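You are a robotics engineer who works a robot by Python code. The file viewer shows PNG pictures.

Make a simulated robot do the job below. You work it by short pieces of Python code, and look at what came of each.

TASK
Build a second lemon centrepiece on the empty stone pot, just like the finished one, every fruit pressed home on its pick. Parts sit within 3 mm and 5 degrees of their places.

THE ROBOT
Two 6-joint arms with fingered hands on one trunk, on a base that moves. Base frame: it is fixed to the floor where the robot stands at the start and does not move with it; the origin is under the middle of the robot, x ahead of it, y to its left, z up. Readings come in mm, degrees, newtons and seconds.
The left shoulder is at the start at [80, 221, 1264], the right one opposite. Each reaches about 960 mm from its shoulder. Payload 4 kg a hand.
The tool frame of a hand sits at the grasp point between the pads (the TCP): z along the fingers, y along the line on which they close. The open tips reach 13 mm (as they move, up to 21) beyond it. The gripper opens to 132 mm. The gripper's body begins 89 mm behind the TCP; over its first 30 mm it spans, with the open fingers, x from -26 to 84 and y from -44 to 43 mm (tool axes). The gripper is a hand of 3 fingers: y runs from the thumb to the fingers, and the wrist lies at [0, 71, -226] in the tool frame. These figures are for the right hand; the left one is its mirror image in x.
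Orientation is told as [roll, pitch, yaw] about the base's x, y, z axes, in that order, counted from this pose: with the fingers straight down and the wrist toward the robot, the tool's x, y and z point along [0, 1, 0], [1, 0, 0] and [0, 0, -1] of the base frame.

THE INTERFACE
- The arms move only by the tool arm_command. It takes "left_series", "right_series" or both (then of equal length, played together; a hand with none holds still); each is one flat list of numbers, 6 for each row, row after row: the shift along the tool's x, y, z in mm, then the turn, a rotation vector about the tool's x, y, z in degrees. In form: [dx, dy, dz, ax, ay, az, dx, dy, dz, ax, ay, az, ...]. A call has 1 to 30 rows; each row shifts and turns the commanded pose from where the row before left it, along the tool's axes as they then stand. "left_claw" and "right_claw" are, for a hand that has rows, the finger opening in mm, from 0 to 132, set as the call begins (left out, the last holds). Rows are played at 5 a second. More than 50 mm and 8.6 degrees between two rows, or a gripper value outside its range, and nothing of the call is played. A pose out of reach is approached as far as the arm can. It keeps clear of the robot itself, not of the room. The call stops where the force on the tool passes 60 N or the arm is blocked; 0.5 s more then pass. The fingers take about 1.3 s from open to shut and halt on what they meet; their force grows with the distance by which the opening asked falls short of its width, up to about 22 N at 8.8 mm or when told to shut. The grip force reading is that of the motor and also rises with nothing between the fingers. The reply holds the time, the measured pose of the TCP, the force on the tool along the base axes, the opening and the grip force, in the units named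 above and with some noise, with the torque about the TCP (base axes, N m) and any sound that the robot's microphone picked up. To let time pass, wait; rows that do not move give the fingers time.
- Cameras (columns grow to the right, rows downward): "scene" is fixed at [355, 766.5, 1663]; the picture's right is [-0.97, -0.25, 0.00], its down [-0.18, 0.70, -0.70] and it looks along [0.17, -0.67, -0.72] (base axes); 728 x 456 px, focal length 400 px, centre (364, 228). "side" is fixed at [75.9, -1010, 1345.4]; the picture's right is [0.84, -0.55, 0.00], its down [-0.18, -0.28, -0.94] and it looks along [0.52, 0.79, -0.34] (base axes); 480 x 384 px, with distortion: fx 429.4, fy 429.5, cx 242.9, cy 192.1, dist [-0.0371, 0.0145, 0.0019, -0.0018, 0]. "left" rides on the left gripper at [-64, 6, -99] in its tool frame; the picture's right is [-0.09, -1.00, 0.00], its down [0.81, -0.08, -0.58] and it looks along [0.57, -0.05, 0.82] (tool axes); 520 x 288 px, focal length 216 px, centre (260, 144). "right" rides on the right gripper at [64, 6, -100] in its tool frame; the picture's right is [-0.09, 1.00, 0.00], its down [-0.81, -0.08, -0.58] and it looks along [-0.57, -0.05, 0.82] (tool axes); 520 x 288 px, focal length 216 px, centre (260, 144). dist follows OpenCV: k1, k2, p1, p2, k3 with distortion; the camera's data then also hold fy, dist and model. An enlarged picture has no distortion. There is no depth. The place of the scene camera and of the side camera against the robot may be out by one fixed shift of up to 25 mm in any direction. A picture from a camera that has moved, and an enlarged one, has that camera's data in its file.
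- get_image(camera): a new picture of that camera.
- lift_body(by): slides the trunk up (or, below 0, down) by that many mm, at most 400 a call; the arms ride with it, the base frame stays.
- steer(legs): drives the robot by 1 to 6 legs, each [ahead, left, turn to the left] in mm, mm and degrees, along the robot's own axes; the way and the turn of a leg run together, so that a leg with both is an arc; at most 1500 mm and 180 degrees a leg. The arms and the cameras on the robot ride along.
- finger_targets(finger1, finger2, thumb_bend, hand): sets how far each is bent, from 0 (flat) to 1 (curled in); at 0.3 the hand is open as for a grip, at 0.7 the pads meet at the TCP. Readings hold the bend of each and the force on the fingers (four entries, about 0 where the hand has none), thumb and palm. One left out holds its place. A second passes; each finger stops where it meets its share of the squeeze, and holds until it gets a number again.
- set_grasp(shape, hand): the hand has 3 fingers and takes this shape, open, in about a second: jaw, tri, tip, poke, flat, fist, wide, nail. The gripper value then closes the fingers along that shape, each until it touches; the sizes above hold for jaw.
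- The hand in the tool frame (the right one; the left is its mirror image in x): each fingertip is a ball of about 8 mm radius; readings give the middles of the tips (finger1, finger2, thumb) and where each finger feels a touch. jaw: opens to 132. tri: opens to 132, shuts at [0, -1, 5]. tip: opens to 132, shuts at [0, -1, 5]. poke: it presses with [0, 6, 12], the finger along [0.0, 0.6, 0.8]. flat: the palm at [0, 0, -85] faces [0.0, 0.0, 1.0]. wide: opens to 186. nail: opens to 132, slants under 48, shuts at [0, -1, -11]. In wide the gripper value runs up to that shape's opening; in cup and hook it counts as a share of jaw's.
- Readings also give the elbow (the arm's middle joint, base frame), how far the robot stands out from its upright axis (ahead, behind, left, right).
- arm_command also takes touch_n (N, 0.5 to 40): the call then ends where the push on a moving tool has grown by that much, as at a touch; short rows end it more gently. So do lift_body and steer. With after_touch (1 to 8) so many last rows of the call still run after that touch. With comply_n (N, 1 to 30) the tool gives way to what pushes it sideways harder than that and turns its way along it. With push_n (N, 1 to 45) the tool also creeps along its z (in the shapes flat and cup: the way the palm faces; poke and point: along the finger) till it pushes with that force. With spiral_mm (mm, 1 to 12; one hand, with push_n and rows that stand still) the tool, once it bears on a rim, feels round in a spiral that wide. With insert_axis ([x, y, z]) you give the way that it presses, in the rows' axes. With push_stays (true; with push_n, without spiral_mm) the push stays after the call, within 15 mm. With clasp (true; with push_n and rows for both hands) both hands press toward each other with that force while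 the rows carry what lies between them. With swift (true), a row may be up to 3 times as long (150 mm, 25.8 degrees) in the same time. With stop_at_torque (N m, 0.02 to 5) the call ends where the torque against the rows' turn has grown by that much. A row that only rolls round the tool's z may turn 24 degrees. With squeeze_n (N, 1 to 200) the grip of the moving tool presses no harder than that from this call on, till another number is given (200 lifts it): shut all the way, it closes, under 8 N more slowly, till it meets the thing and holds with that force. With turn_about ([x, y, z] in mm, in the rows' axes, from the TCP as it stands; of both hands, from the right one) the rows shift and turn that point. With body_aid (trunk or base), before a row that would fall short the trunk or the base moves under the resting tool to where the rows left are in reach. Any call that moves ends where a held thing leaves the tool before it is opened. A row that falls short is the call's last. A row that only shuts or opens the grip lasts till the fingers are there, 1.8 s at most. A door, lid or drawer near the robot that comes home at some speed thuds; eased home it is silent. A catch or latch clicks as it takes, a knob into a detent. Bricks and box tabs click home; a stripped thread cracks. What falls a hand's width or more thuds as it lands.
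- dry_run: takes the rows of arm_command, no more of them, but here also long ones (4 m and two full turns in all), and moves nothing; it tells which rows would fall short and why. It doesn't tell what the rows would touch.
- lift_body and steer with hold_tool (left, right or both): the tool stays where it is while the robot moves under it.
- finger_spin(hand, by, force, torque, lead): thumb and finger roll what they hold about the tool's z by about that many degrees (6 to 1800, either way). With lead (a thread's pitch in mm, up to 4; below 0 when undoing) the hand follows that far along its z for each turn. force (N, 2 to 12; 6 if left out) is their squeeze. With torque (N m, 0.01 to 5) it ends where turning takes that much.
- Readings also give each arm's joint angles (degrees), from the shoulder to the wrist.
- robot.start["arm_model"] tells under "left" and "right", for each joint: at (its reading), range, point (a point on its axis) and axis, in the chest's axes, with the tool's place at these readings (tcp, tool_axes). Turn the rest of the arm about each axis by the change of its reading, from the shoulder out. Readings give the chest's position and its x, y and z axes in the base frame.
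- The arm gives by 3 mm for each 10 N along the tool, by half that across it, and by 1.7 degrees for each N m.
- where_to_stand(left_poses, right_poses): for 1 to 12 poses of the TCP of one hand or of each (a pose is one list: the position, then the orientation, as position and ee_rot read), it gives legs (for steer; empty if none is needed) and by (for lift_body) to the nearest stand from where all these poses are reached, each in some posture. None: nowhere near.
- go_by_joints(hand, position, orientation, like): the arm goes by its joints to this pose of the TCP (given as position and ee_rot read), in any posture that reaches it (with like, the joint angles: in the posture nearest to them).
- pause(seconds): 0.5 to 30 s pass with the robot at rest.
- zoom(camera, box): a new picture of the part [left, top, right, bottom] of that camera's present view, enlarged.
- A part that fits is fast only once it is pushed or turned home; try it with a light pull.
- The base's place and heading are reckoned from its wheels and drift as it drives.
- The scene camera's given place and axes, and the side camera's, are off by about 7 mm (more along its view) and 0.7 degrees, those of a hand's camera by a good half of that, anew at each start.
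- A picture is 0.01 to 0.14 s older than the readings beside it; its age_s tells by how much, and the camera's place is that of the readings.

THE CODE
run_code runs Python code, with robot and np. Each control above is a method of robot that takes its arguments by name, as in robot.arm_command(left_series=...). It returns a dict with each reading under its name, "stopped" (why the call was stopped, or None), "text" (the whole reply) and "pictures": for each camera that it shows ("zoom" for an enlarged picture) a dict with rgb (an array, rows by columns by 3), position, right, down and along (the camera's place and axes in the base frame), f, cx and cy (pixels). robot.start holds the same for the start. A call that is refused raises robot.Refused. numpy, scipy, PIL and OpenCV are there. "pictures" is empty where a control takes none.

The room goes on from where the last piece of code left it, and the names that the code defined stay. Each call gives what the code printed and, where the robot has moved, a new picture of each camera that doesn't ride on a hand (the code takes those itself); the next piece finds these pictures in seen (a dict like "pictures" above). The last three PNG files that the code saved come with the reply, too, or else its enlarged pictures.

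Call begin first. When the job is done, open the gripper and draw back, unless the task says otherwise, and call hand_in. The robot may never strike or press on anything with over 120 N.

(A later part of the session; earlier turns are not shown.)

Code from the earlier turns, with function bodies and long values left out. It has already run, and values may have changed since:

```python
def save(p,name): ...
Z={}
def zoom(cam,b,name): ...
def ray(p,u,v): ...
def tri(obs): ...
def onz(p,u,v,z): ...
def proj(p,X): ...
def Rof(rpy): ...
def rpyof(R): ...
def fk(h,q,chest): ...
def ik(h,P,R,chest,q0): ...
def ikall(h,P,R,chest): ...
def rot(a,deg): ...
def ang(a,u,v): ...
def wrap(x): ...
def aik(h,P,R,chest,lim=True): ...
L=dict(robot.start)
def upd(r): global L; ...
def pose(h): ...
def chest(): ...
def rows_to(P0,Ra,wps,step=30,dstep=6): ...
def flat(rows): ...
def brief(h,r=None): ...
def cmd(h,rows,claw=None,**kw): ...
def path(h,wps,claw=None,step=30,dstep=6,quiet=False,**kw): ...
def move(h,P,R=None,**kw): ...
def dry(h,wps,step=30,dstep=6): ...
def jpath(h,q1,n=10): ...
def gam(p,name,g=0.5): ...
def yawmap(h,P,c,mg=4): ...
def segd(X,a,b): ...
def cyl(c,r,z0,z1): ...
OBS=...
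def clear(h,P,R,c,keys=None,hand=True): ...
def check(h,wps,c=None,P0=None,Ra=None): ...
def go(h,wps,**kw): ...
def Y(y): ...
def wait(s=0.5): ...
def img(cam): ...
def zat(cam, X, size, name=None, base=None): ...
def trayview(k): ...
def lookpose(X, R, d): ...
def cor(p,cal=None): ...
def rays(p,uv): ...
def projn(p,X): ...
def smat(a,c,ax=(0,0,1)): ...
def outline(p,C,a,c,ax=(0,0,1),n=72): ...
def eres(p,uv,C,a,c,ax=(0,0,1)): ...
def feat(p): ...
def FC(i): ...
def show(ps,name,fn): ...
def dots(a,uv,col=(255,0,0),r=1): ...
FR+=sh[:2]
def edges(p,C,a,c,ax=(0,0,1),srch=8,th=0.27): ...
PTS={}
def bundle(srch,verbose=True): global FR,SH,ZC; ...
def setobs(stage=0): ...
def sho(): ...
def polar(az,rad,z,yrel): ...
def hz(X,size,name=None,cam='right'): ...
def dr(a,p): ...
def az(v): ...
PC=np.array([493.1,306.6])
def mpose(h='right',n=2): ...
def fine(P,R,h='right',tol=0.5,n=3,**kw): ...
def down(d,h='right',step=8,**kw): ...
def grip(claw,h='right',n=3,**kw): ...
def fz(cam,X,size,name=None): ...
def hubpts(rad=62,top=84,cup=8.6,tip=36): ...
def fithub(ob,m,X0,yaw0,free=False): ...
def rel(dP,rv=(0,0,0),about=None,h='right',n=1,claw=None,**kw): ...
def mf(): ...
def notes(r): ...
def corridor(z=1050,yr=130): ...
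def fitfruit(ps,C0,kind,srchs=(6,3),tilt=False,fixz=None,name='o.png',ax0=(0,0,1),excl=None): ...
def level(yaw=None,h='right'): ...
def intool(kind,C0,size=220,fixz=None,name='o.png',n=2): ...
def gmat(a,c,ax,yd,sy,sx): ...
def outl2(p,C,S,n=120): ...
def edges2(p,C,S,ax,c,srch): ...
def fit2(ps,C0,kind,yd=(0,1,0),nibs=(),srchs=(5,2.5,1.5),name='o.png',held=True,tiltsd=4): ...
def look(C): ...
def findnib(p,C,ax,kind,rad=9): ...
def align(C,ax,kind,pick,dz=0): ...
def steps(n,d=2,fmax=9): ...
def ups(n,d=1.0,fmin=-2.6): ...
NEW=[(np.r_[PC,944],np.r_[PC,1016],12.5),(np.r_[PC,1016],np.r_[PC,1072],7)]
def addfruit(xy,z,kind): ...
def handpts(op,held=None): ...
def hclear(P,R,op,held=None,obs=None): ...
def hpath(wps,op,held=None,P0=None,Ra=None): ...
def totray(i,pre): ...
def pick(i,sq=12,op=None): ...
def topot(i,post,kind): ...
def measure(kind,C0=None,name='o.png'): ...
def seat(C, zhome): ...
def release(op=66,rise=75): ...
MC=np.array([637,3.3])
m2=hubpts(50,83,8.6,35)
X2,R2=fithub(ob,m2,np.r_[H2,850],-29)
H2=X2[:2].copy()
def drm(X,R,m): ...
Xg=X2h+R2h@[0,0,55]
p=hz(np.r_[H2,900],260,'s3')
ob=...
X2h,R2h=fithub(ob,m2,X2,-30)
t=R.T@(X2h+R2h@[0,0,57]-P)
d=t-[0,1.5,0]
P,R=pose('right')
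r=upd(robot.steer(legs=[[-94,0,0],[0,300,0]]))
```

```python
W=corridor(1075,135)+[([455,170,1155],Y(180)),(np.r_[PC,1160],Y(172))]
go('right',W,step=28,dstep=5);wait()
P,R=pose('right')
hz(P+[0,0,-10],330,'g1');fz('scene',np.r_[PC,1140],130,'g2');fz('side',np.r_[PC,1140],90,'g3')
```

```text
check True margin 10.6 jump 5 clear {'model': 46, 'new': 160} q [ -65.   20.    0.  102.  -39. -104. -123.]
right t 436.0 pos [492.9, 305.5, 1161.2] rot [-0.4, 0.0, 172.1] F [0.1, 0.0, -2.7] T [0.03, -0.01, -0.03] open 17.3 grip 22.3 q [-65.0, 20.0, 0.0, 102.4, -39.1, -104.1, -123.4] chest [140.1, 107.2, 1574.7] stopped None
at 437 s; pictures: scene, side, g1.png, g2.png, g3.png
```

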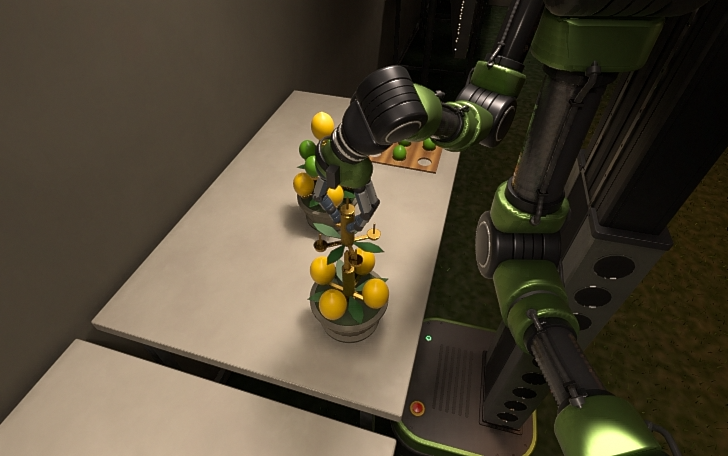

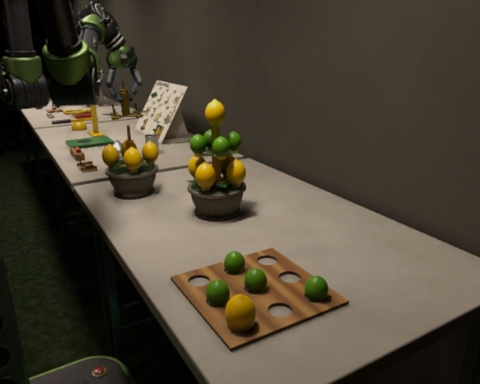

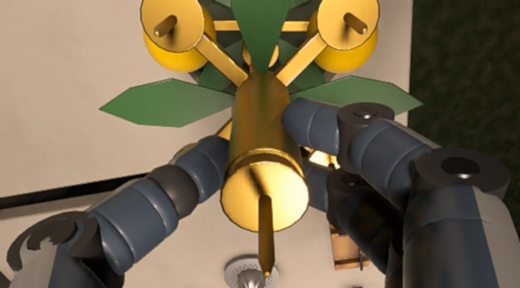

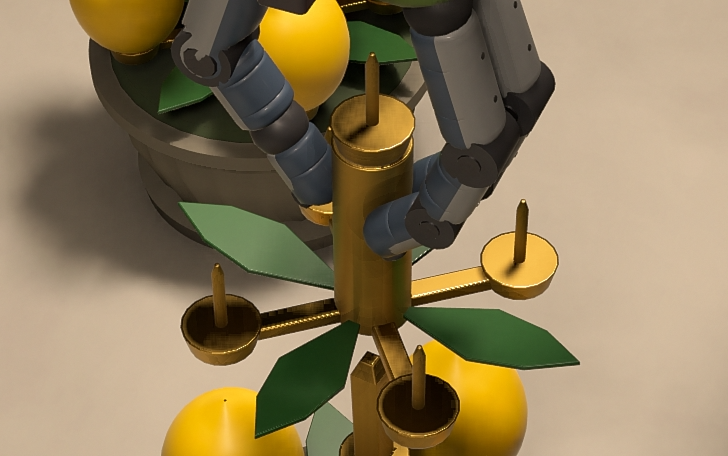

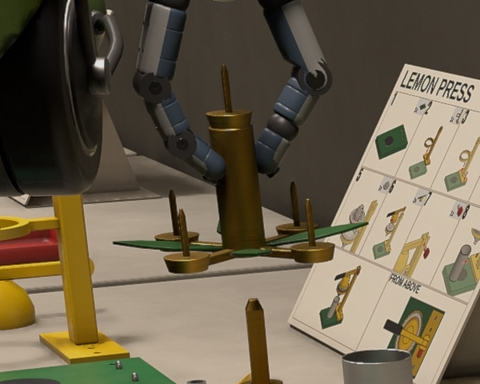

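```python
ob=[('g2','ce',(221,323)),('g2','te',(217,263)),('g2','cn',(419,407)),('g2','tn',(419,345)),('g2','cw',(519,260)),('g2','tw',(524,200)),('g2','top',(373,122)),('g2','tip',(373,53)),
('g3','cw',(186,257)),('g3','tw',(181,209)),('g3','cs',(313,246)),('g3','ts',(308,199)),('g3','te',(293,181)),('g3','ce',(297,227)),('g3','tn',(172,189)),('g3','cn',(177,236)),('g3','top',(229,114)),('g3','tip',(225,65))]
oh=[('g1','top',(265,197)),('g1','tip',(267,276)),('g1','cs',(172,21)),('g1','ts',(157,33)),('g1','cw',(349,19)),('g1','tw',(363,30))]
Xh,Rh=fithub(ob,m2,np.r_[PC,1103],32)
Xh_,Rh_=fithub(oh,m2,np.r_[PC,1103],32)
print(projn(cor(Z['g2']),PTS['rodtip']),projn(cor(Z['g3']),PTS['rodtip']),PTS['rodtip'])
```

```text
pos [ 491.3  307.5 1104.6] tilt x,y [0.7, -1.51] yaw 32.11 rms 0.63 [[-0.6, -0.3], [-0.7, 0.3], [-0.4, -0.8], [0.0, 0.6], [0.2, -0.6], [-0.1, 0.1], [-0.3, -1.4], [-0.3, -1.1], [0.4, -0.3], [-0.1, 0.6], [-0.4, 0.2], [-0.3, 1.0], [-0.4, 1.1], [0.1, -0.2], [-0.4, 1.6], [-0.1, -0.0], [-0.2, -1.0], [-1.1, 0.2]]
pos [ 492.8  306.8 1104.5] tilt x,y [1.81, -1.64] yaw 32.1 rms 0.67 [[0.0, 1.8], [-0.0, -0.6], [0.2, -0.1], [-0.5, 0.1], [-0.4, -0.2], [1.2, 0.2]]
[[369.2 359.3]] [[253.  300.2]] [ 493.2  306.8 1078. ]
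at 437 s; pictures: none, as the robot has not moved
```

```python
rel([1.8,-0.6,0],[-0.9,1.5,-0.5],about=Xh,n=2)
r=down(20,step=5,touch_n=4);print(mf(),r['stopped'])
fz('side',np.r_[PC,1100],80,'g3')
r=down(24,step=2,touch_n=4);print(mf(),r['stopped'],notes(r));brief('right')
fz('scene',np.r_[PC,1090],130,'g2');fz('side',np.r_[PC,1090],80,'g4')
```

```text
[ 0.3 -0.1 -3.4] None
[ 0.8  0.4 -2.9] None []
right t 443.3 pos [494.8, 304.3, 1117.4] rot [0.9, -1.0, 171.4] F [0.3, 0.1, -3.7] T [0.03, -0.08, -0.02] open 17.3 grip 22.0 q [-64.5, 18.5, 0.0, 96.9, -37.9, -99.9, -119.7] chest [142.8, 107.9, 1576.3] stopped None
at 443 s; pictures: scene, side, g3.png, g2.png, g4.png
```

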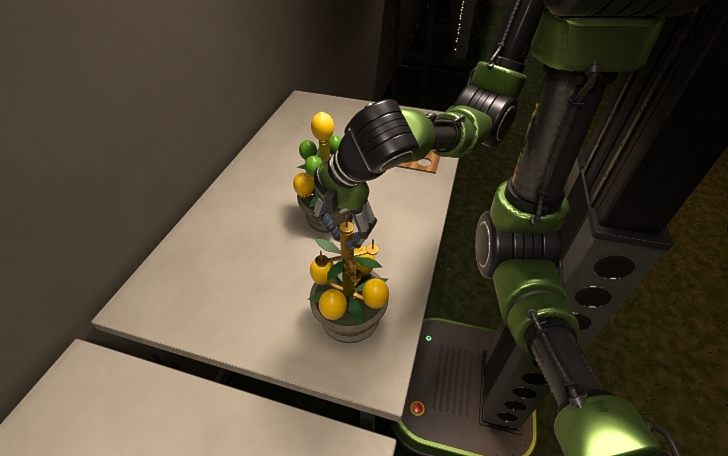

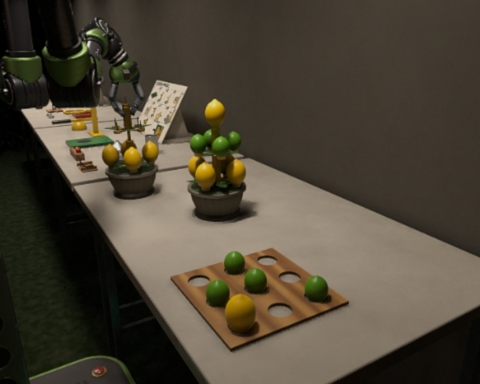

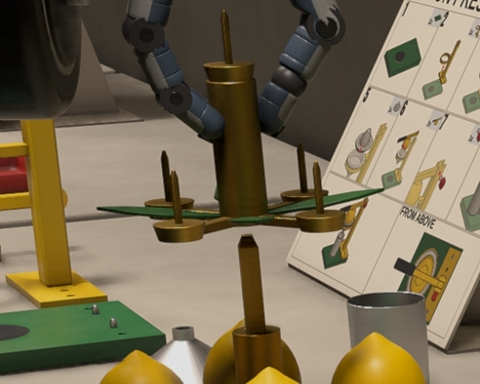

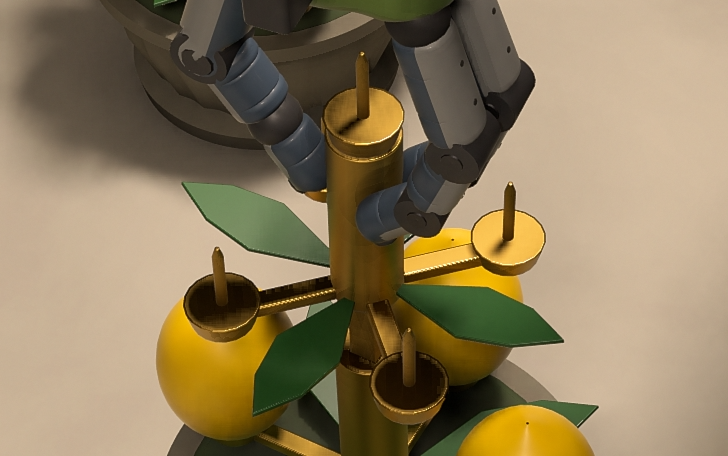

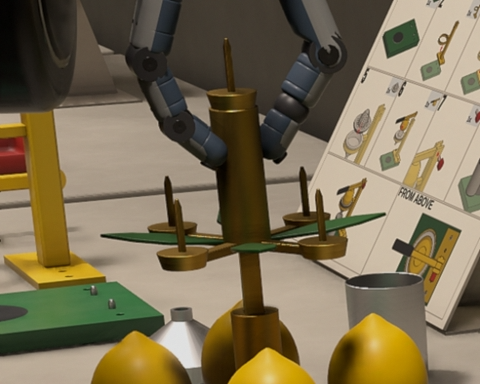

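```python
r=down(26,step=3,touch_n=5);print(mf(),r['stopped'],notes(r));assert not r['stopped']
steps(12,1.3,fmax=6)
fz('side',np.r_[PC,1060],80,'g4')
```

```text
[ 0.6  0.7 -2.7] None []
1.3 [495.1, 304.2, 1090.3] [ 1.8  1.1 -1.8] [0.03, -0.06, -0.05] 17.2 [12.6, 12.0] 20.3 []
2.6 [495.0, 305.1, 1089.1] [ 2.1  1.  -1.1] [0.04, -0.01, -0.03] 17.2 [12.6, 12.0] 20.5 []
3.9000000000000004 [494.3, 305.6, 1088.0] [ 2.2  1.4 -0.8] [0.05, -0.05, -0.03] 17.2 [12.7, 12.0] 20.6 []
5.2 [495.2, 305.2, 1086.2] [ 2.6  1.5 -0.7] [0.05, -0.05, -0.03] 17.2 [12.5, 11.9] 20.6 []
6.5 [495.5, 304.6, 1084.7] [ 1.9  1.4 -0.7] [0.03, -0.02, -0.02] 17.2 [12.7, 11.9] 20.7 []
7.8 [495.9, 305.2, 1083.2] [ 2.5  1.4 -1.1] [0.02, 0.0, -0.01] 17.2 [12.6, 11.9] 20.9 []
9.1 [495.9, 305.2, 1083.0] [2.8 0.9 0.9] [0.0, -0.05, -0.02] 17.2 [12.7, 12.0] 21.0 []
10.4 [495.9, 305.2, 1082.9] [2.1 0.7 3.4] [0.0, -0.02, -0.03] 17.2 [13.2, 11.8] 21.3 []
11.700000000000001 [495.9, 305.4, 1082.7] [2.4 0.6 5.3] [-0.02, 0.01, -0.03] 17.3 [13.6, 12.1] 22.1 []
13.000000000000002 [495.6, 305.5, 1082.2] [2.  1.4 7.2] [-0.03, 0.07, -0.02] 17.6 [14.5, 13.0] 23.1 []
at 455 s; pictures: scene, side, g4.png
```

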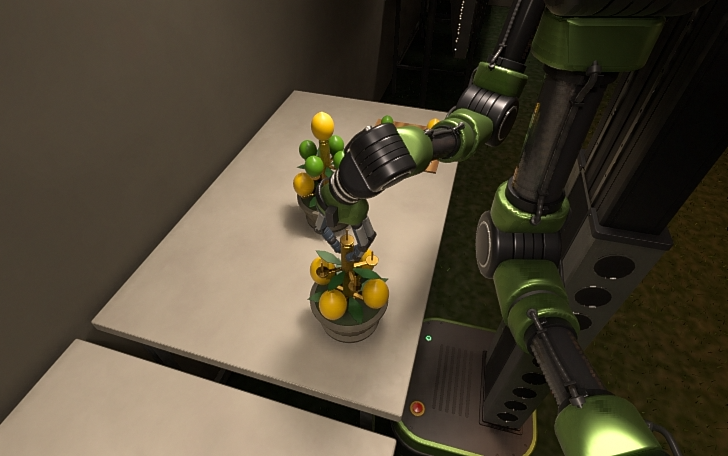

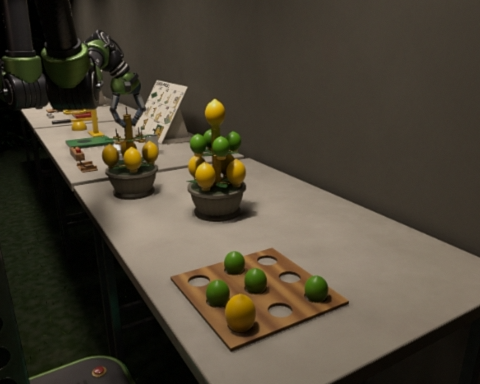

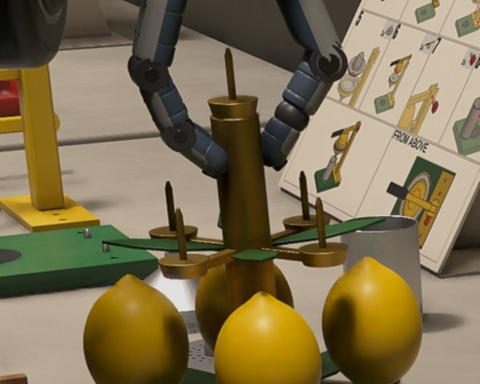

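```python
rel([0.6,0.3,3.5],n=2);grip(56,n=5);r=down(-90,step=10,touch_n=4);wait();brief('right')
hz(np.r_[PC,1060],220,'k0');fz('scene',np.r_[PC,1080],122,'k1');fz('side',np.r_[PC,1070],80,'k2')
```

```text
right t 463.2 pos [495.3, 304.6, 1171.7] rot [1.0, -1.0, 171.5] F [0.1, 0.3, -0.6] T [-0.02, 0.0, -0.05] open 55.3 grip 0.1 q [-64.4, 21.8, 0.0, 101.8, -39.0, -106.3, -125.1] chest [142.4, 107.7, 1576.3] stopped None
at 463 s; pictures: scene, side, k0.png, k1.png, k2.png
```

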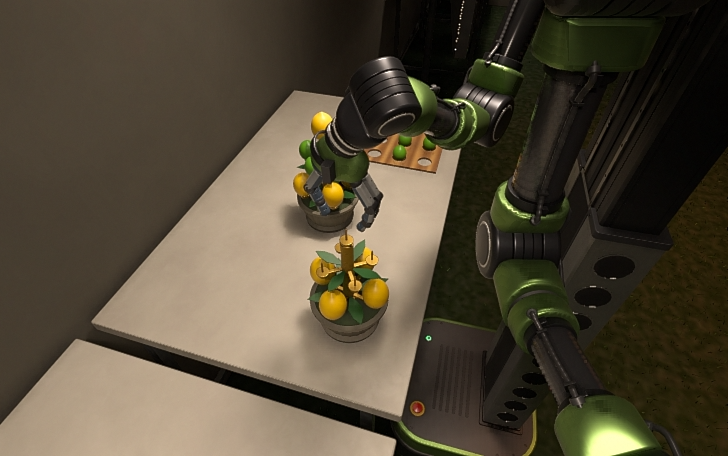

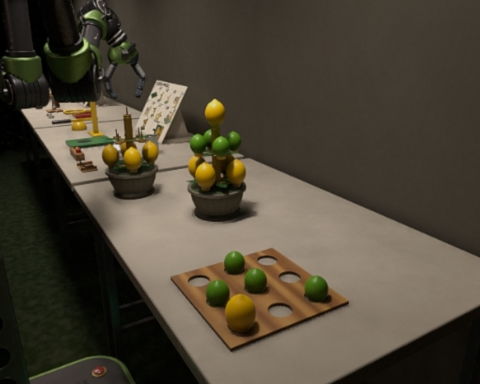

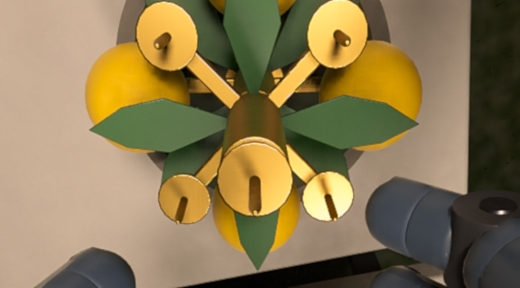

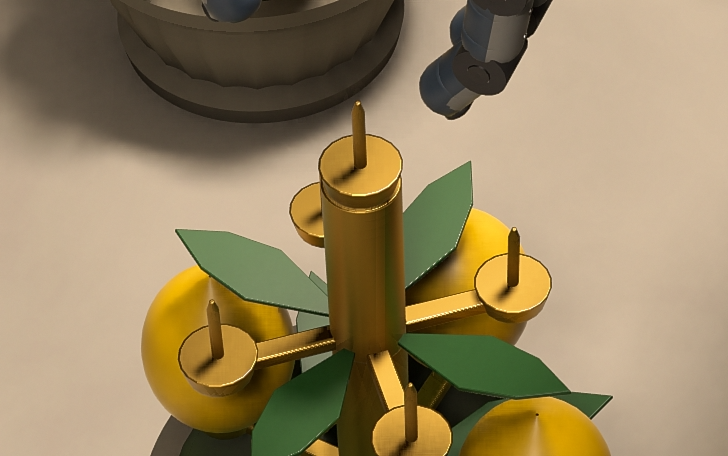

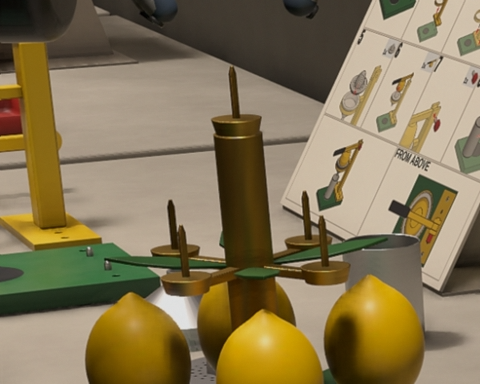

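```python
ob=[('k1','ce',(218,356)),('k1','te',(212,299)),('k1','cn',(412,438)),('k1','tn',(411,383)),('k1','cw',(513,283)),('k1','tw',(514,227)),('k1','top',(361,165)),('k1','tip',(358,101)),
('k2','cw',(185,276)),('k2','tw',(181,225)),('k2','cs',(325,266)),('k2','ts',(321,215)),('k2','te',(304,190)),('k2','ce',(309,240)),('k2','tn',(170,199)),('k2','cn',(175,249)),('k2','top',(236,119)),('k2','tip',(231,66))]
oh=[('k0','top',(255,179)),('k0','tip',(255,213)),('k0','cs',(167,36)),('k0','ts',(158,46)),('k0','cw',(338,34)),('k0','tw',(347,43)),('k0','ce',(184,199)),('k0','te',(177,224)),('k0','cn',(328,196)),('k0','tn',(335,220))]
m2=hubpts(50,83.3,8.8,35.6);m2['tip']=np.array([0,0,110.])
Xh,Rh=fithub(ob,m2,np.r_[PC,1027],32)
Xh_,Rh_=fithub(oh,m2,np.r_[PC,1027],32)
Xh,Rh=fithub(ob+oh,m2,np.r_[PC,1027],32)
LK={n:Xh+Rh@m2['t'+n] for n in 'enws'};LK['top']=Xh+Rh@m2['tip'];print(LK)
NEW.append((np.r_[PC,1027],np.r_[PC,1104],13));NEW.append((np.r_[PC,1110],np.r_[PC,1136],2.5))
for n in 'enws': NEW.append((LK[n]-[0,0,27],LK[n],2.5))
OBS['new']=np.r_[cyl(PC,90,846,1040),cyl(PC,73,1040,1088),cyl(PC,13,1088,1138)]
for n in 'enws':
    print(n,[(y,round(hclear(np.r_[LK[n][:2],1064.5],Y(y),56)),(lambda o: None if o is None else round(o[1]))(clear('right',np.r_[LK[n][:2],1115],Y(y),chest()))) for y in (list(range(130,160,5)) if n in 'ew' else list(range(190,230,5)))])
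```

```text
pos [ 493.4  306.6 1027. ] tilt x,y [0.09, -0.01] yaw 31.91 rms 0.43 [[-0.5, -0.5], [-0.6, 0.6], [-0.1, -0.1], [-0.2, 0.5], [0.2, -0.4], [0.3, 0.3], [-0.2, -1.3], [-0.1, -0.6], [0.4, 0.3], [-0.3, 0.1], [-0.0, 0.0], [-0.1, 0.2], [-0.1, 0.6], [-0.6, -0.2], [-0.1, 0.6], [-0.1, 0.1], [-0.1, -1.0], [-0.0, -0.2]]
pos [ 494.8  304.6 1024.7] tilt x,y [0.03, 0.15] yaw 31.7 rms 0.41 [[-0.1, 1.0], [0.1, -0.1], [0.1, 0.3], [-0.4, -0.5], [-0.2, 0.2], [0.3, -0.3], [0.1, 0.2], [0.3, -1.0], [-0.1, 0.5], [-0.1, -0.4]]
pos [ 493.8  304.9 1026.7] tilt x,y [-0.08, -0.1] yaw 31.85 rms 1.11 [[-0.3, -1.7], [-0.4, -0.5], [-0.1, -1.3], [-0.1, -0.6], [0.2, -1.5], [0.4, -0.7], [-0.1, -2.2], [0.1, -1.5], [1.4, 0.9], [0.6, 0.7], [1.0, 0.4], [0.8, 0.6], [0.9, 1.2], [0.5, 0.4], [0.8, 1.3], [0.9, 0.9], [0.7, -0.5], [0.7, 0.3], [2.2, 2.0], [2.9, 1.4], [1.0, 0.7], [0.7, -0.0], [1.4, 0.3], [2.2, -0.2], [1.1, 1.1], [1.5, 0.0], [1.3, 1.0], [1.7, 0.3]]
{'e': array([ 536.2,  331.3, 1062.3]), 'n': array([ 467.3,  347.4, 1062.2]), 'w': array([ 451.2,  278.5, 1062.3]), 's': array([ 520.1,  262.4, 1062.4]), 'top': array([ 493.6,  305. , 1136.7])}
e [(130, 16, None), (135, 17, 1), (140, 18, 4), (145, 15, 6), (150, 11, 9), (155, 8, 12)]
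n [(190, 24, 24), (195, 22, 27), (200, 20, 29), (205, 18, 29), (210, 17, 25), (215, 16, 20), (220, 16, 15), (225, 17, 10)]
w [(130, 25, None), (135, 25, None), (140, 25, None), (145, 24, None), (150, 21, 0), (155, 19, 3)]
s [(190, 17, 27), (195, 18, 28), (200, 21, 24), (205, 23, 19), (210, 25, 14), (215, 25, 9), (220, 25, 4), (225, 25, None)]
at 463 s; pictures: none, as the robot has not moved
```

```python
Xh,Rh=fithub(ob,m2,np.r_[PC,1027],32)
LK={n:Xh+Rh@m2['t'+n] for n in 'enws'};LK['top']=Xh+Rh@m2['tip'];print(LK)
OFF=np.array([-1.2,1.6,0.5])
def look(C):
    ps=[fz('scene',C+OFF,122),fz('side',C+OFF,80),hz(C,220)]
    ps[2]['position']=ps[2]['position']+OFF;return ps
print([(y,round(hclear(np.r_[LK['w'][:2],1064.5],Y(y),56)),(lambda o: None if o is None else round(o[1]))(clear('right',np.r_[LK['w'][:2],1112],Y(y),chest()))) for y in (158,162,166)])
totray(3,[([455,190,1165],Y(182)),([430,110,1090],Y(180))])
pick(3,sq=10)
```

```text
pos [ 493.4  306.6 1027. ] tilt x,y [0.09, -0.01] yaw 31.91 rms 0.43 [[-0.5, -0.5], [-0.6, 0.6], [-0.1, -0.1], [-0.2, 0.5], [0.2, -0.4], [0.3, 0.3], [-0.2, -1.3], [-0.1, -0.6], [0.4, 0.3], [-0.3, 0.1], [-0.0, 0.0], [-0.1, 0.2], [-0.1, 0.6], [-0.6, -0.2], [-0.1, 0.6], [-0.1, 0.1], [-0.1, -1.0], [-0.0, -0.2]]
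{'e': array([ 535.8,  332.9, 1062.7]), 'n': array([ 466.9,  348.9, 1062.7]), 'w': array([ 450.9,  280.1, 1062.6]), 's': array([ 519.8,  264.1, 1062.6]), 'top': array([ 493.3,  306.4, 1137. ])}
[(158, 18, 5), (162, 17, 7), (166, 14, 9)]
hand clear (np.float64(39.7), [493.0, 297.0, 1171.0])
check True margin 8.8 jump 5 clear {'model': 34, 'new': 113} q [ 44.  -7.   0.  98. -40. -93. -89.]
right t 471.3 pos [409.2, -397.7, 945.0] rot [0.2, 0.1, 43.3] F [-0.2, -0.1, -0.9] T [-0.01, 0.0, 0.04] open 55.5 grip 0.2 q [43.4, -6.8, 0.0, 98.4, -40.1, -93.2, -88.8] chest [141.5, 105.6, 1575.1] stopped None
fruit [409.05, -398.92, 873.46] tilt [0.0, 0.0] n [68] med 0.12
fruit [409.2, -400.45, 873.46] tilt [0.0, 0.0] n [58] med 0.26
fruit [409.39, -400.33, 873.46] tilt [0.0, 0.0] n [58] med 0.26
last [-1.6 -0.8  8.9]
right t 482.2 pos [408.5, -400.8, 878.7] rot [0.1, 0.1, 43.2] F [0.3, 0.4, -0.1] T [0.04, -0.03, 0.03] open 38.2 grip 8.1 q [44.0, -4.6, 0.0, 85.0, -40.3, -84.3, -82.0] chest [141.3, 105.8, 1575.0] stopped None
[3.5, 3.8, 0.0, 0.0, 7.3, 0.1] []
[ 0.2 -0.1 -0.7] [] 38.2
at 486 s; pictures: scene, side, held.png
```

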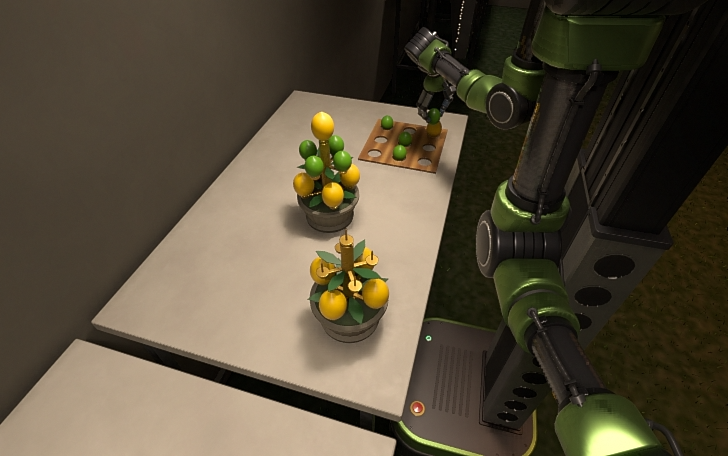

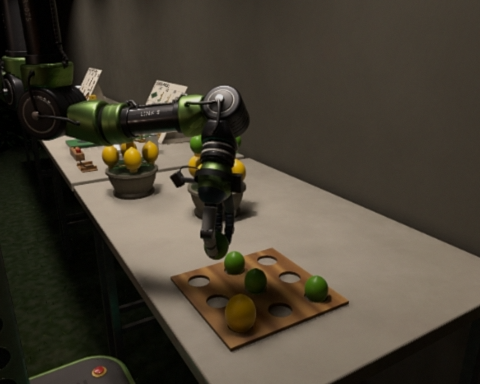

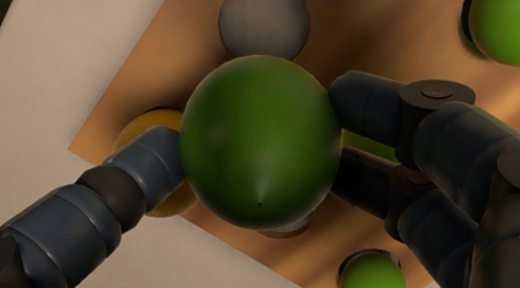

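```python
grip(0,n=4,squeeze_n=12)
pa=fz('scene',np.r_[MC,1070],122);pb=fz('side',np.r_[MC,1070],80)
for C0 in ([588.7,15.4,1058.4],[685.6,-8.8,1057.4]):
    C,ax=fit2([pa,pb],np.array(C0),1,held=False,name=None,tiltsd=.2)
    uv,s=findnib(pa,C,ax,1,12);hs=np.arange(24,34,.1);e=[np.linalg.norm(projn(cor(pa),C+[0,0,h])[0]-uv) for h in hs];print('nib h',hs[np.argmin(e)],min(e),s)
postW=[([430,130,1105],Y(180)),([435,240,1115],Y(168)),(np.r_[LK['w'][:2],1115],Y(162))]
topot(3,postW,1)
rel([0,0,-8],level(162),n=2)
```

```text
fruit [588.69, 15.57, 1058.53] tilt [-0.0, 0.0] +- [0.2, 0.2] scale [0.987, 1.005] n [72, 40] offs [0.3, 0.3, 0.3, -0.3] bottom [588.7, 15.6, 1034.4]
nib h 28.400000000000063 0.6018844018695542 0.29408264
fruit [685.65, -8.5, 1058.05] tilt [-0.0, 0.0] +- [0.2, 0.2] scale [0.987, 1.004] n [100, 27] offs [0.3, 0.4, 0.4, -0.4] bottom [685.7, -8.5, 1033.9]
nib h 28.400000000000063 0.649455526979536 0.3033147
hand clear (np.float64(14.2), [451.0, 280.0, 1115.0])
check True margin 6.8 jump 5 clear {'model': 35, 'new': 64} q [ -69.   14.    0.  103.  -42. -108. -110.]
right t 496.0 pos [452.1, 280.6, 1115.2] rot [0.2, -0.3, 161.9] F [-0.1, 0.3, -0.6] T [0.01, 0.0, 0.0] open 37.8 grip 11.8 q [-68.6, 13.7, 0.0, 103.2, -42.3, -108.2, -110.6] chest [141.2, 107.4, 1575.2] stopped None
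at 498 s; pictures: scene, side, 666_zoom.png, 667_zoom.png
```

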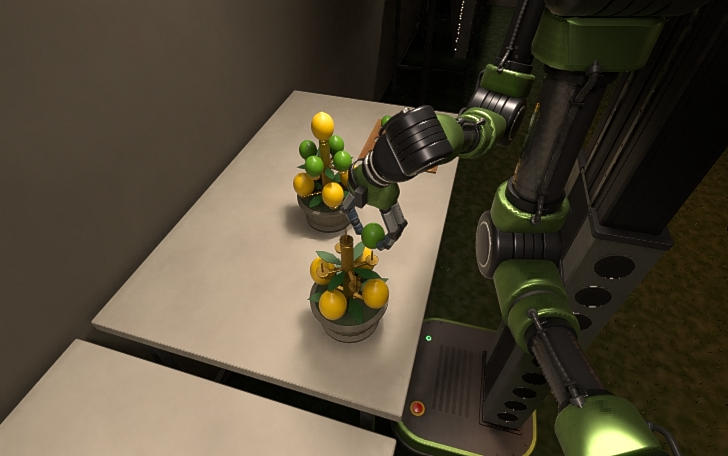

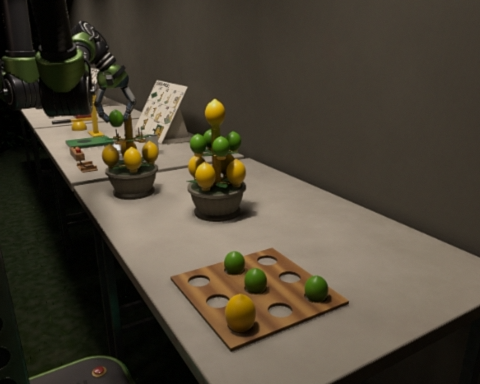

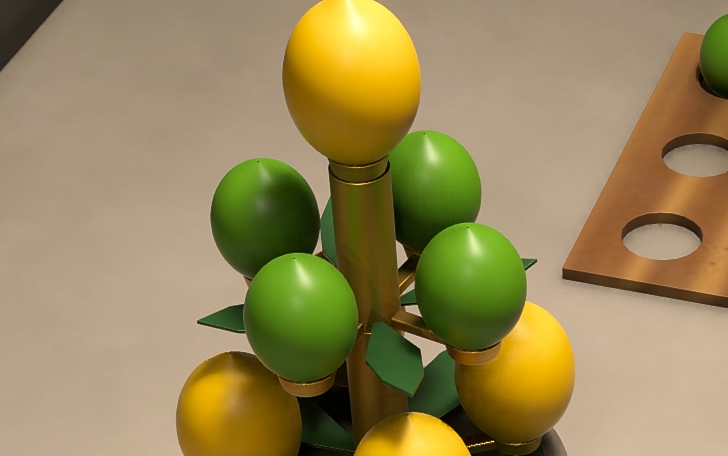

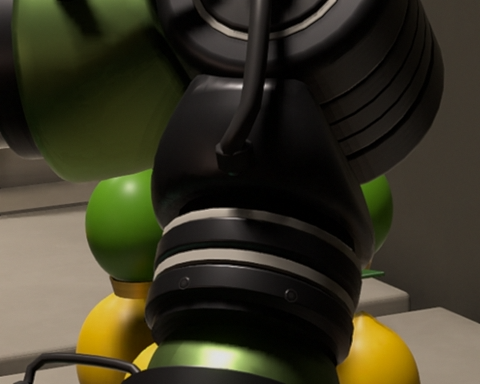

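```python
def measure(kind,C0=None,name='o.png'):
    wait();P,R=pose('right');C=P+R@[0.5,0,5.5] if C0 is None else C0;ps=look(C);C=C+OFF
    C,ax=fit2(ps,C,kind,R[:,1],name=None,tiltsd=2);nb=[]
    for k in (0,2):
        uv,s=findnib(ps[k],C,ax,kind,9 if k==0 else 14);print('nib',k,uv,round(float(s),2),end='; ')
        if s>(0.4 if kind==0 else 0.24): nb.append((k,uv))
    C,ax=fit2(ps,C,kind,R[:,1],nibs=nb,srchs=(3,1.5),name=name,tiltsd=2);print('in tool',R.T@(C-P-OFF),R.T@ax*57.3)
    return C,ax
C,ax=measure(1,name=None);align(C,ax,1,LK['w'],-5)
C,ax=measure(1);print(LK['w'])
```

```text
fruit [450.37, 281.28, 1104.1] tilt [-1.8, -1.1] +- [0.7, 0.9] scale [0.959, 0.981] n [104, 90, 97] offs [0.1, -0.0, 0.0, -0.2, -0.1, -0.6] bottom [451.1, 281.7, 1080.0]
nib 0 [371. 160.] 0.56; nib 2 [262.6 215.1] 1.06; fruit [450.37, 281.29, 1104.09] tilt [-1.0, -1.2] +- [0.4, 0.5] scale [0.958, 0.982] n [105, 89, 98] offs [0.1, -0.0, 0.0, -0.2, -0.1, -0.6] bottom [450.8, 281.8, 1080.0]
in tool [0.7 1.3 4.3] [  1.5   0.4 -57.3]
align [0.11, -1.73, -5.0] [-1.22, 1.02, 0.0]
fruit [451.41, 279.93, 1099.58] tilt [-1.0, -0.7] +- [0.7, 1.0] scale [0.959, 0.981] n [96, 88, 96] offs [0.1, 0.0, -0.1, -0.3, -1.0, -0.7] bottom [451.8, 280.2, 1075.5]
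nib 0 [370.2 156.9] 0.58; nib 2 [258.6 215.8] 1.11; fruit [451.38, 279.86, 1099.61] tilt [-0.0, -0.3] +- [0.4, 0.5] scale [0.957, 0.987] n [97, 89, 94] offs [0.1, 0.1, -0.1, -0.3, -0.9, -0.7] bottom [451.4, 280.0, 1075.5]
in tool [1.3 1.2 2.8] [  1.5   0.4 -57.3]
[ 450.9  280.1 1062.6]
at 500 s; pictures: scene, side, o.png
```

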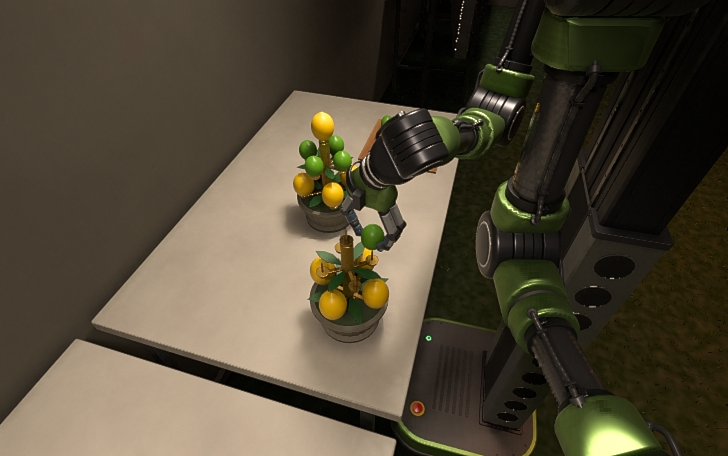

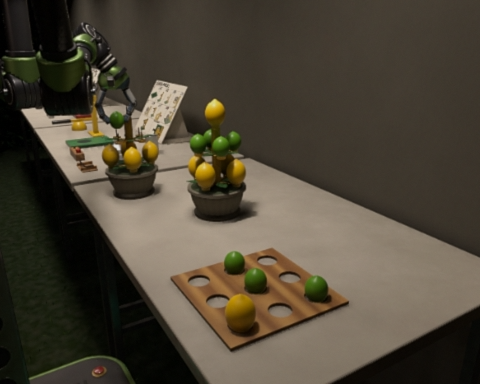

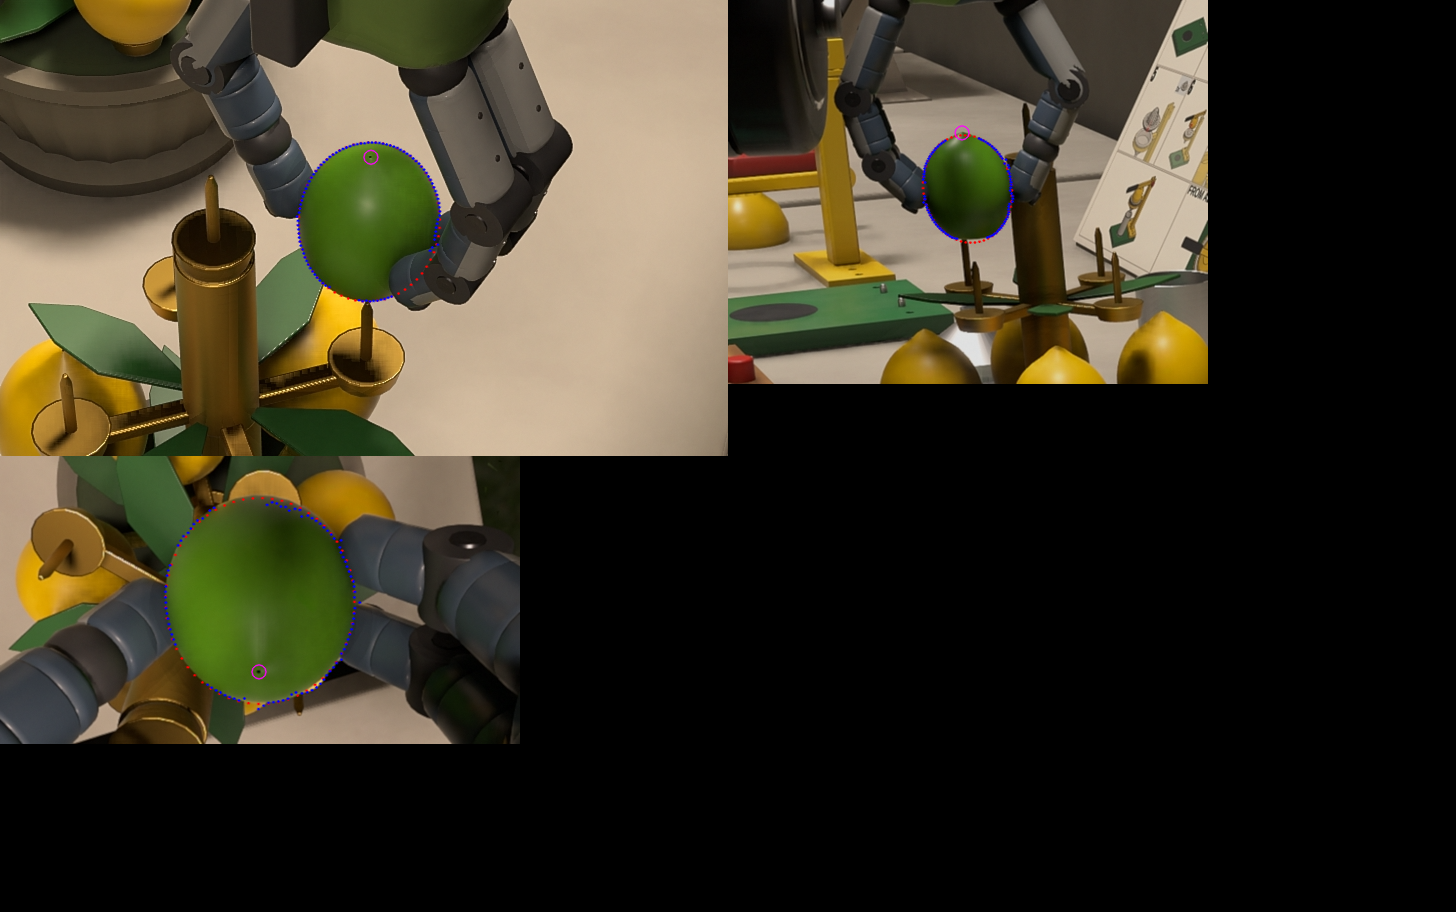

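```python
ok=seat(C,1059.3)
C,ax=measure(1)
```

```text
-37.8 [-0.2, 0.3, -0.7]  | -35.3 [-0.1, 0.1, -0.4]  | -32.8 [0.1, 0.3, -0.7]  | -30.3 [0.0, -0.3, -0.4]  | -27.8 [-0.0, 0.3, -0.6]  | -25.3 [-0.2, 0.2, -0.8]  | -22.8 [0.0, -0.4, -0.7]  | -20.3 [0.4, 0.0, -1.1]  | -17.8 [0.1, 0.2, -0.3]  | -15.3 [0.1, 0.4, -0.8]  | -12.8 [-0.1, 0.2, -0.7]  | -10.3 [0.2, -0.1, -0.9]  | -7.8 [-0.3, -0.0, -0.5]  | -5.3 [-0.0, -0.1, -0.6]  | -2.8 [-0.5, -0.0, -0.6]  | -1.6 [-0.0, -0.3, -0.6]  | -0.4 [0.2, 0.1, -0.4]  | 0.8 [-0.8, -0.2, 2.0] ['heard: snap'] | 2.0 [-0.5, -0.0, 3.7]  | 3.2 [-0.1, 0.6, 5.3]  | 4.4 [0.3, -0.3, 7.7]  | 
snap True
fruit [450.63, 280.37, 1058.57] tilt [-2.2, 0.4] +- [0.8, 1.0] scale [0.955, 0.991] n [102, 88, 93] offs [-0.0, 0.1, 0.0, -0.2, -0.0, -0.7] bottom [451.6, 280.2, 1034.5]
nib 0 [368.4 160.5] 0.67; nib 2 [259.9 217.8] 1.06; fruit [450.61, 280.36, 1058.58] tilt [-1.4, -0.3] +- [0.4, 0.5] scale [0.954, 0.991] n [100, 86, 94] offs [-0.0, 0.2, 0.0, -0.2, -0.0, -0.7] bottom [451.2, 280.5, 1034.5]
in tool [1.2 0.  2.4] [  1.6   1.4 -57.3]
at 520 s; pictures: scene, side, o.png
```

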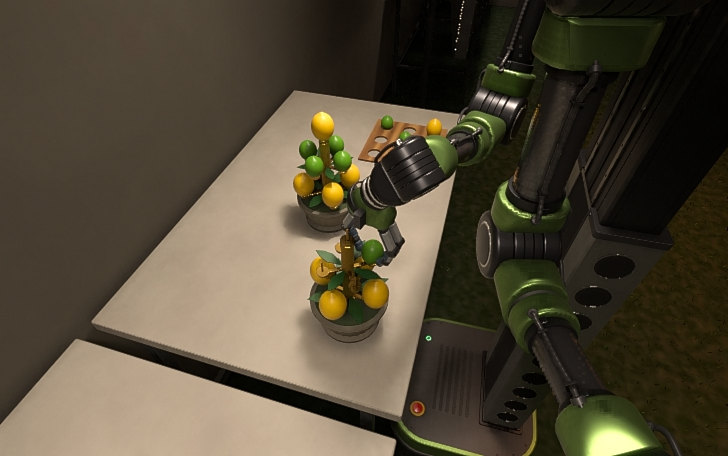

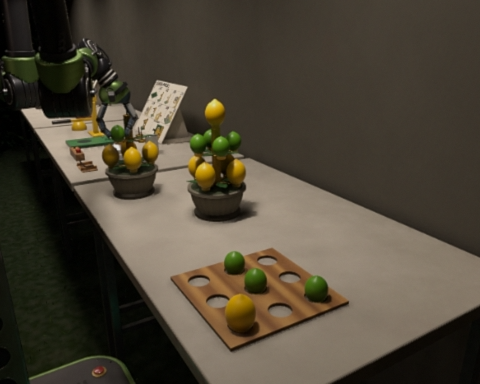

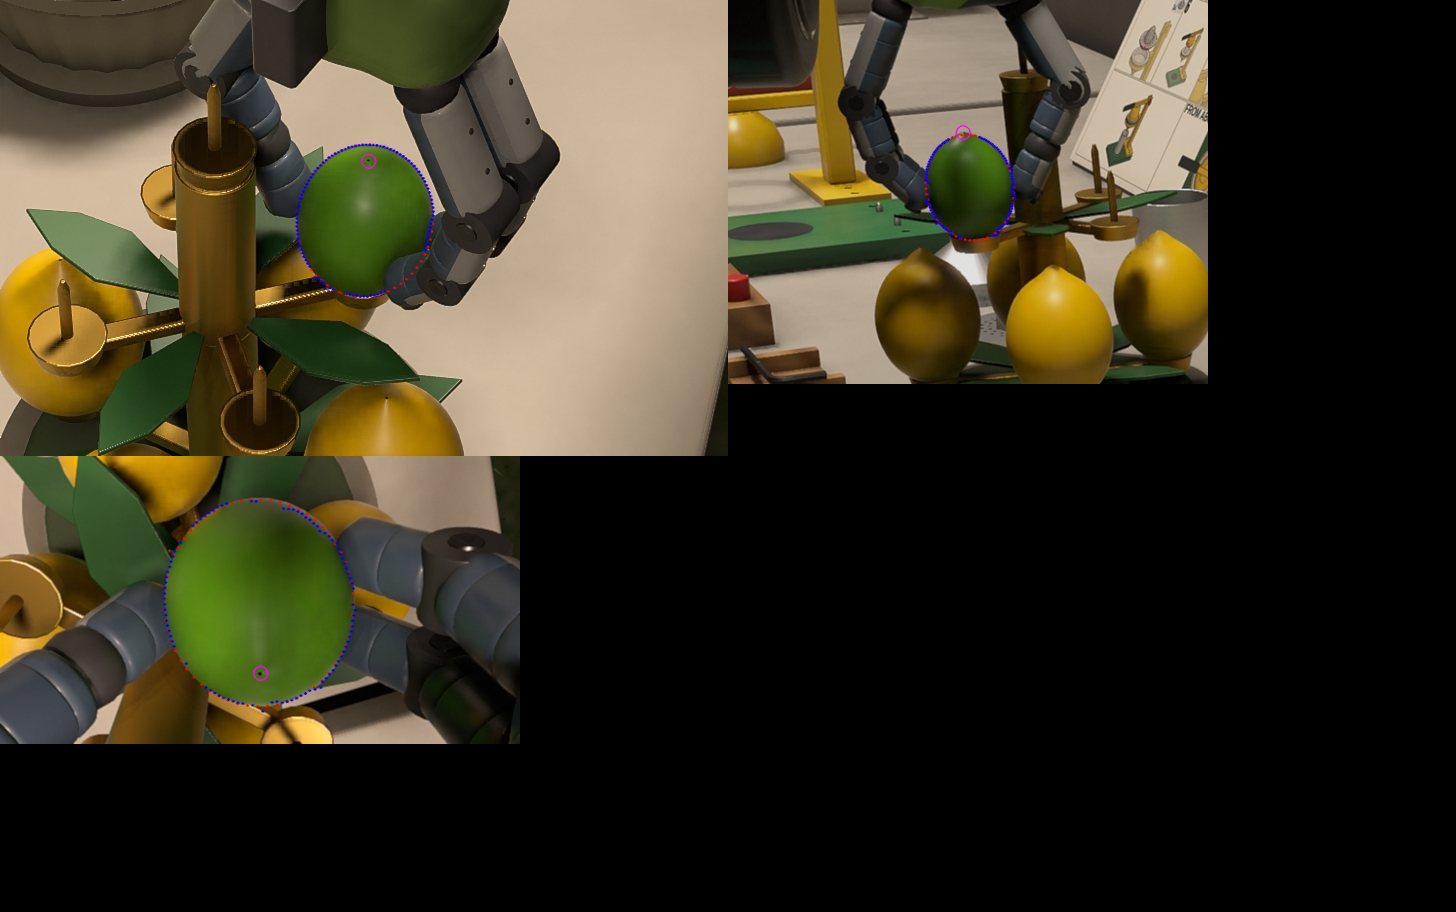

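```python
def release(op=66,rise=75):
    down(-3.5,step=2);ups(8,0.7,-1.8);down(1.2);r=grip(op,n=4);print(notes(r),L['right_opening'],L['right_contact_force'])
    r=down(-rise,step=10,touch_n=4);brief('right');assert not r['stopped']
assert ok
release(56,55);addfruit(LK['w'],1059,1)
FR=FR+[-0.5,-3.5]
def totray(i,pre,op=56):
    W=pre+corridor(1050,135)[::-1]+[(np.r_[FR[i],1000],Y(65)),(np.r_[FR[i],945],Y(43))]
    h=hpath(W,op);print('hand clear',h);assert h[0]>8
    go('right',W,step=40,dstep=7)
totray(7,postW[:-1][::-1])
pick(7,sq=12)
postE=[([470,150,1100],Y(185)),([580,240,1115],Y(160)),([580,315,1115],Y(143)),(np.r_[LK['e'][:2],1115],Y(142))]
assert 35<L['right_opening']<42
topot(7,postE,1)
rel([0,0,-8],level(142),n=2)
C,ax=measure(1,name=None);align(C,ax,1,LK['e'],-5)
C,ax=measure(1);print(LK['e'])
```

```text
up 0.7 [453.2, 279.3, 1061.1] [-0.4 -0.   1.7] []
up 1.4 [453.8, 278.9, 1062.5] [-0.8  0.1  0.4] []
up 2.0999999999999996 [453.7, 278.8, 1062.7] [-0.3  0.2 -0.7] []
up 2.8 [453.1, 279.2, 1063.6] [-0.4  0.  -1.7] []
up 3.5 [453.1, 279.3, 1063.7] [-1.   0.1 -2.6] []
[] 55.3 [0.6, -1.5, -0.6]
right t 529.6 pos [453.5, 279.9, 1119.0] rot [1.1, -0.3, 161.9] F [0.8, -0.1, 0.3] T [0.0, 0.0, 0.0] open 55.4 grip 0.1 q [-68.3, 14.4, 0.0, 102.8, -42.3, -108.9, -111.7] chest [141.0, 108.0, 1576.4] stopped None
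hand clear (np.float64(24.2), [450.0, 273.0, 1118.0])
check True margin 7.4 jump 5 clear {'model': 35, 'new': 72} q [  26.   -2.    0.   94.  -38. -105.  -74.]
right t 536.0 pos [497.1, -321.1, 945.8] rot [0.0, 0.2, 43.2] F [-0.1, 0.2, -0.2] T [-0.01, 0.0, -0.01] open 55.4 grip 0.2 q [25.0, -2.4, 0.0, 94.1, -38.4, -105.1, -74.3] chest [142.2, 106.3, 1575.5] stopped None
fruit [497.99, -318.52, 873.46] tilt [0.0, 0.0] n [63] med 0.21
fruit [497.44, -319.29, 873.46] tilt [0.0, 0.0] n [51] med 0.16
fruit [497.49, -319.33, 873.46] tilt [0.0, 0.0] n [52] med 0.2
last [ 1.9 -1.2 10.2]
right t 546.7 pos [497.0, -319.5, 878.0] rot [0.0, 0.2, 43.2] F [-0.3, 0.1, 0.0] T [0.01, 0.02, -0.01] open 38.1 grip 10.3 q [24.7, -0.7, 0.0, 80.8, -37.0, -96.0, -66.9] chest [142.2, 106.3, 1575.5] stopped None
[4.4, 3.9, 0.0, 0.0, 8.4, 0.1] []
[ 0.2  0.6 -0.3] [] 38.0
hand clear (np.float64(14.5), [536.0, 333.0, 1115.0])
check True margin 4.6 jump 6 clear {'model': 35, 'new': 64} q [ -62.   30.    0.   79.  -42. -110.  -95.]
right t 560.4 pos [538.6, 332.0, 1116.7] rot [-0.2, -0.1, 141.7] F [-0.8, 0.6, -0.4] T [0.02, 0.04, 0.0] open 38.0 grip 12.3 q [-62.1, 29.7, 0.0, 79.1, -42.4, -110.3, -94.8] chest [141.7, 109.0, 1577.1] stopped None
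fruit [535.91, 334.39, 1105.75] tilt [-1.3, 0.2] +- [0.9, 1.4] scale [0.955, 0.994] n [48, 81, 119] offs [0.3, 0.4, 0.2, -0.5, -0.9, -0.7] bottom [536.5, 334.3, 1081.6]
nib 0 [348.1 164.7] 0.5; nib 2 [260.  225.4] 1.02; fruit [536.02, 334.57, 1105.71] tilt [0.9, 1.6] +- [0.4, 0.5] scale [0.956, 0.982] n [48, 80, 119] offs [0.1, 0.5, 0.2, -0.4, -1.0, -1.0] bottom [535.6, 333.9, 1081.6]
in tool [-1.   1.1  3.3] [ -1.7  -0.  -57.3]
align [0.16, -0.97, -5.0] [1.59, -0.93, 0.0]
fruit [536.39, 332.95, 1101.15] tilt [-1.5, -0.3] +- [0.9, 1.3] scale [0.955, 0.992] n [50, 82, 118] offs [0.3, 0.5, 0.3, -0.4, -1.0, -0.6] bottom [537.0, 333.1, 1077.0]
nib 0 [358.6 154.7] 0.49; nib 2 [259.6 217.9] 1.06; fruit [536.77, 332.23, 1101.7] tilt [-1.0, -1.3] +- [0.4, 0.5] scale [0.953, 0.985] n [39, 85, 117] offs [-0.3, -0.2, -0.3, 0.0, -0.1, -0.7] bottom [537.2, 332.8, 1077.6]
in tool [1.3 0.4 3.5] [ -0.1  -0.1 -57.3]
[ 535.8  332.9 1062.7]
at 565 s; pictures: scene, side, held.png, o.png
```

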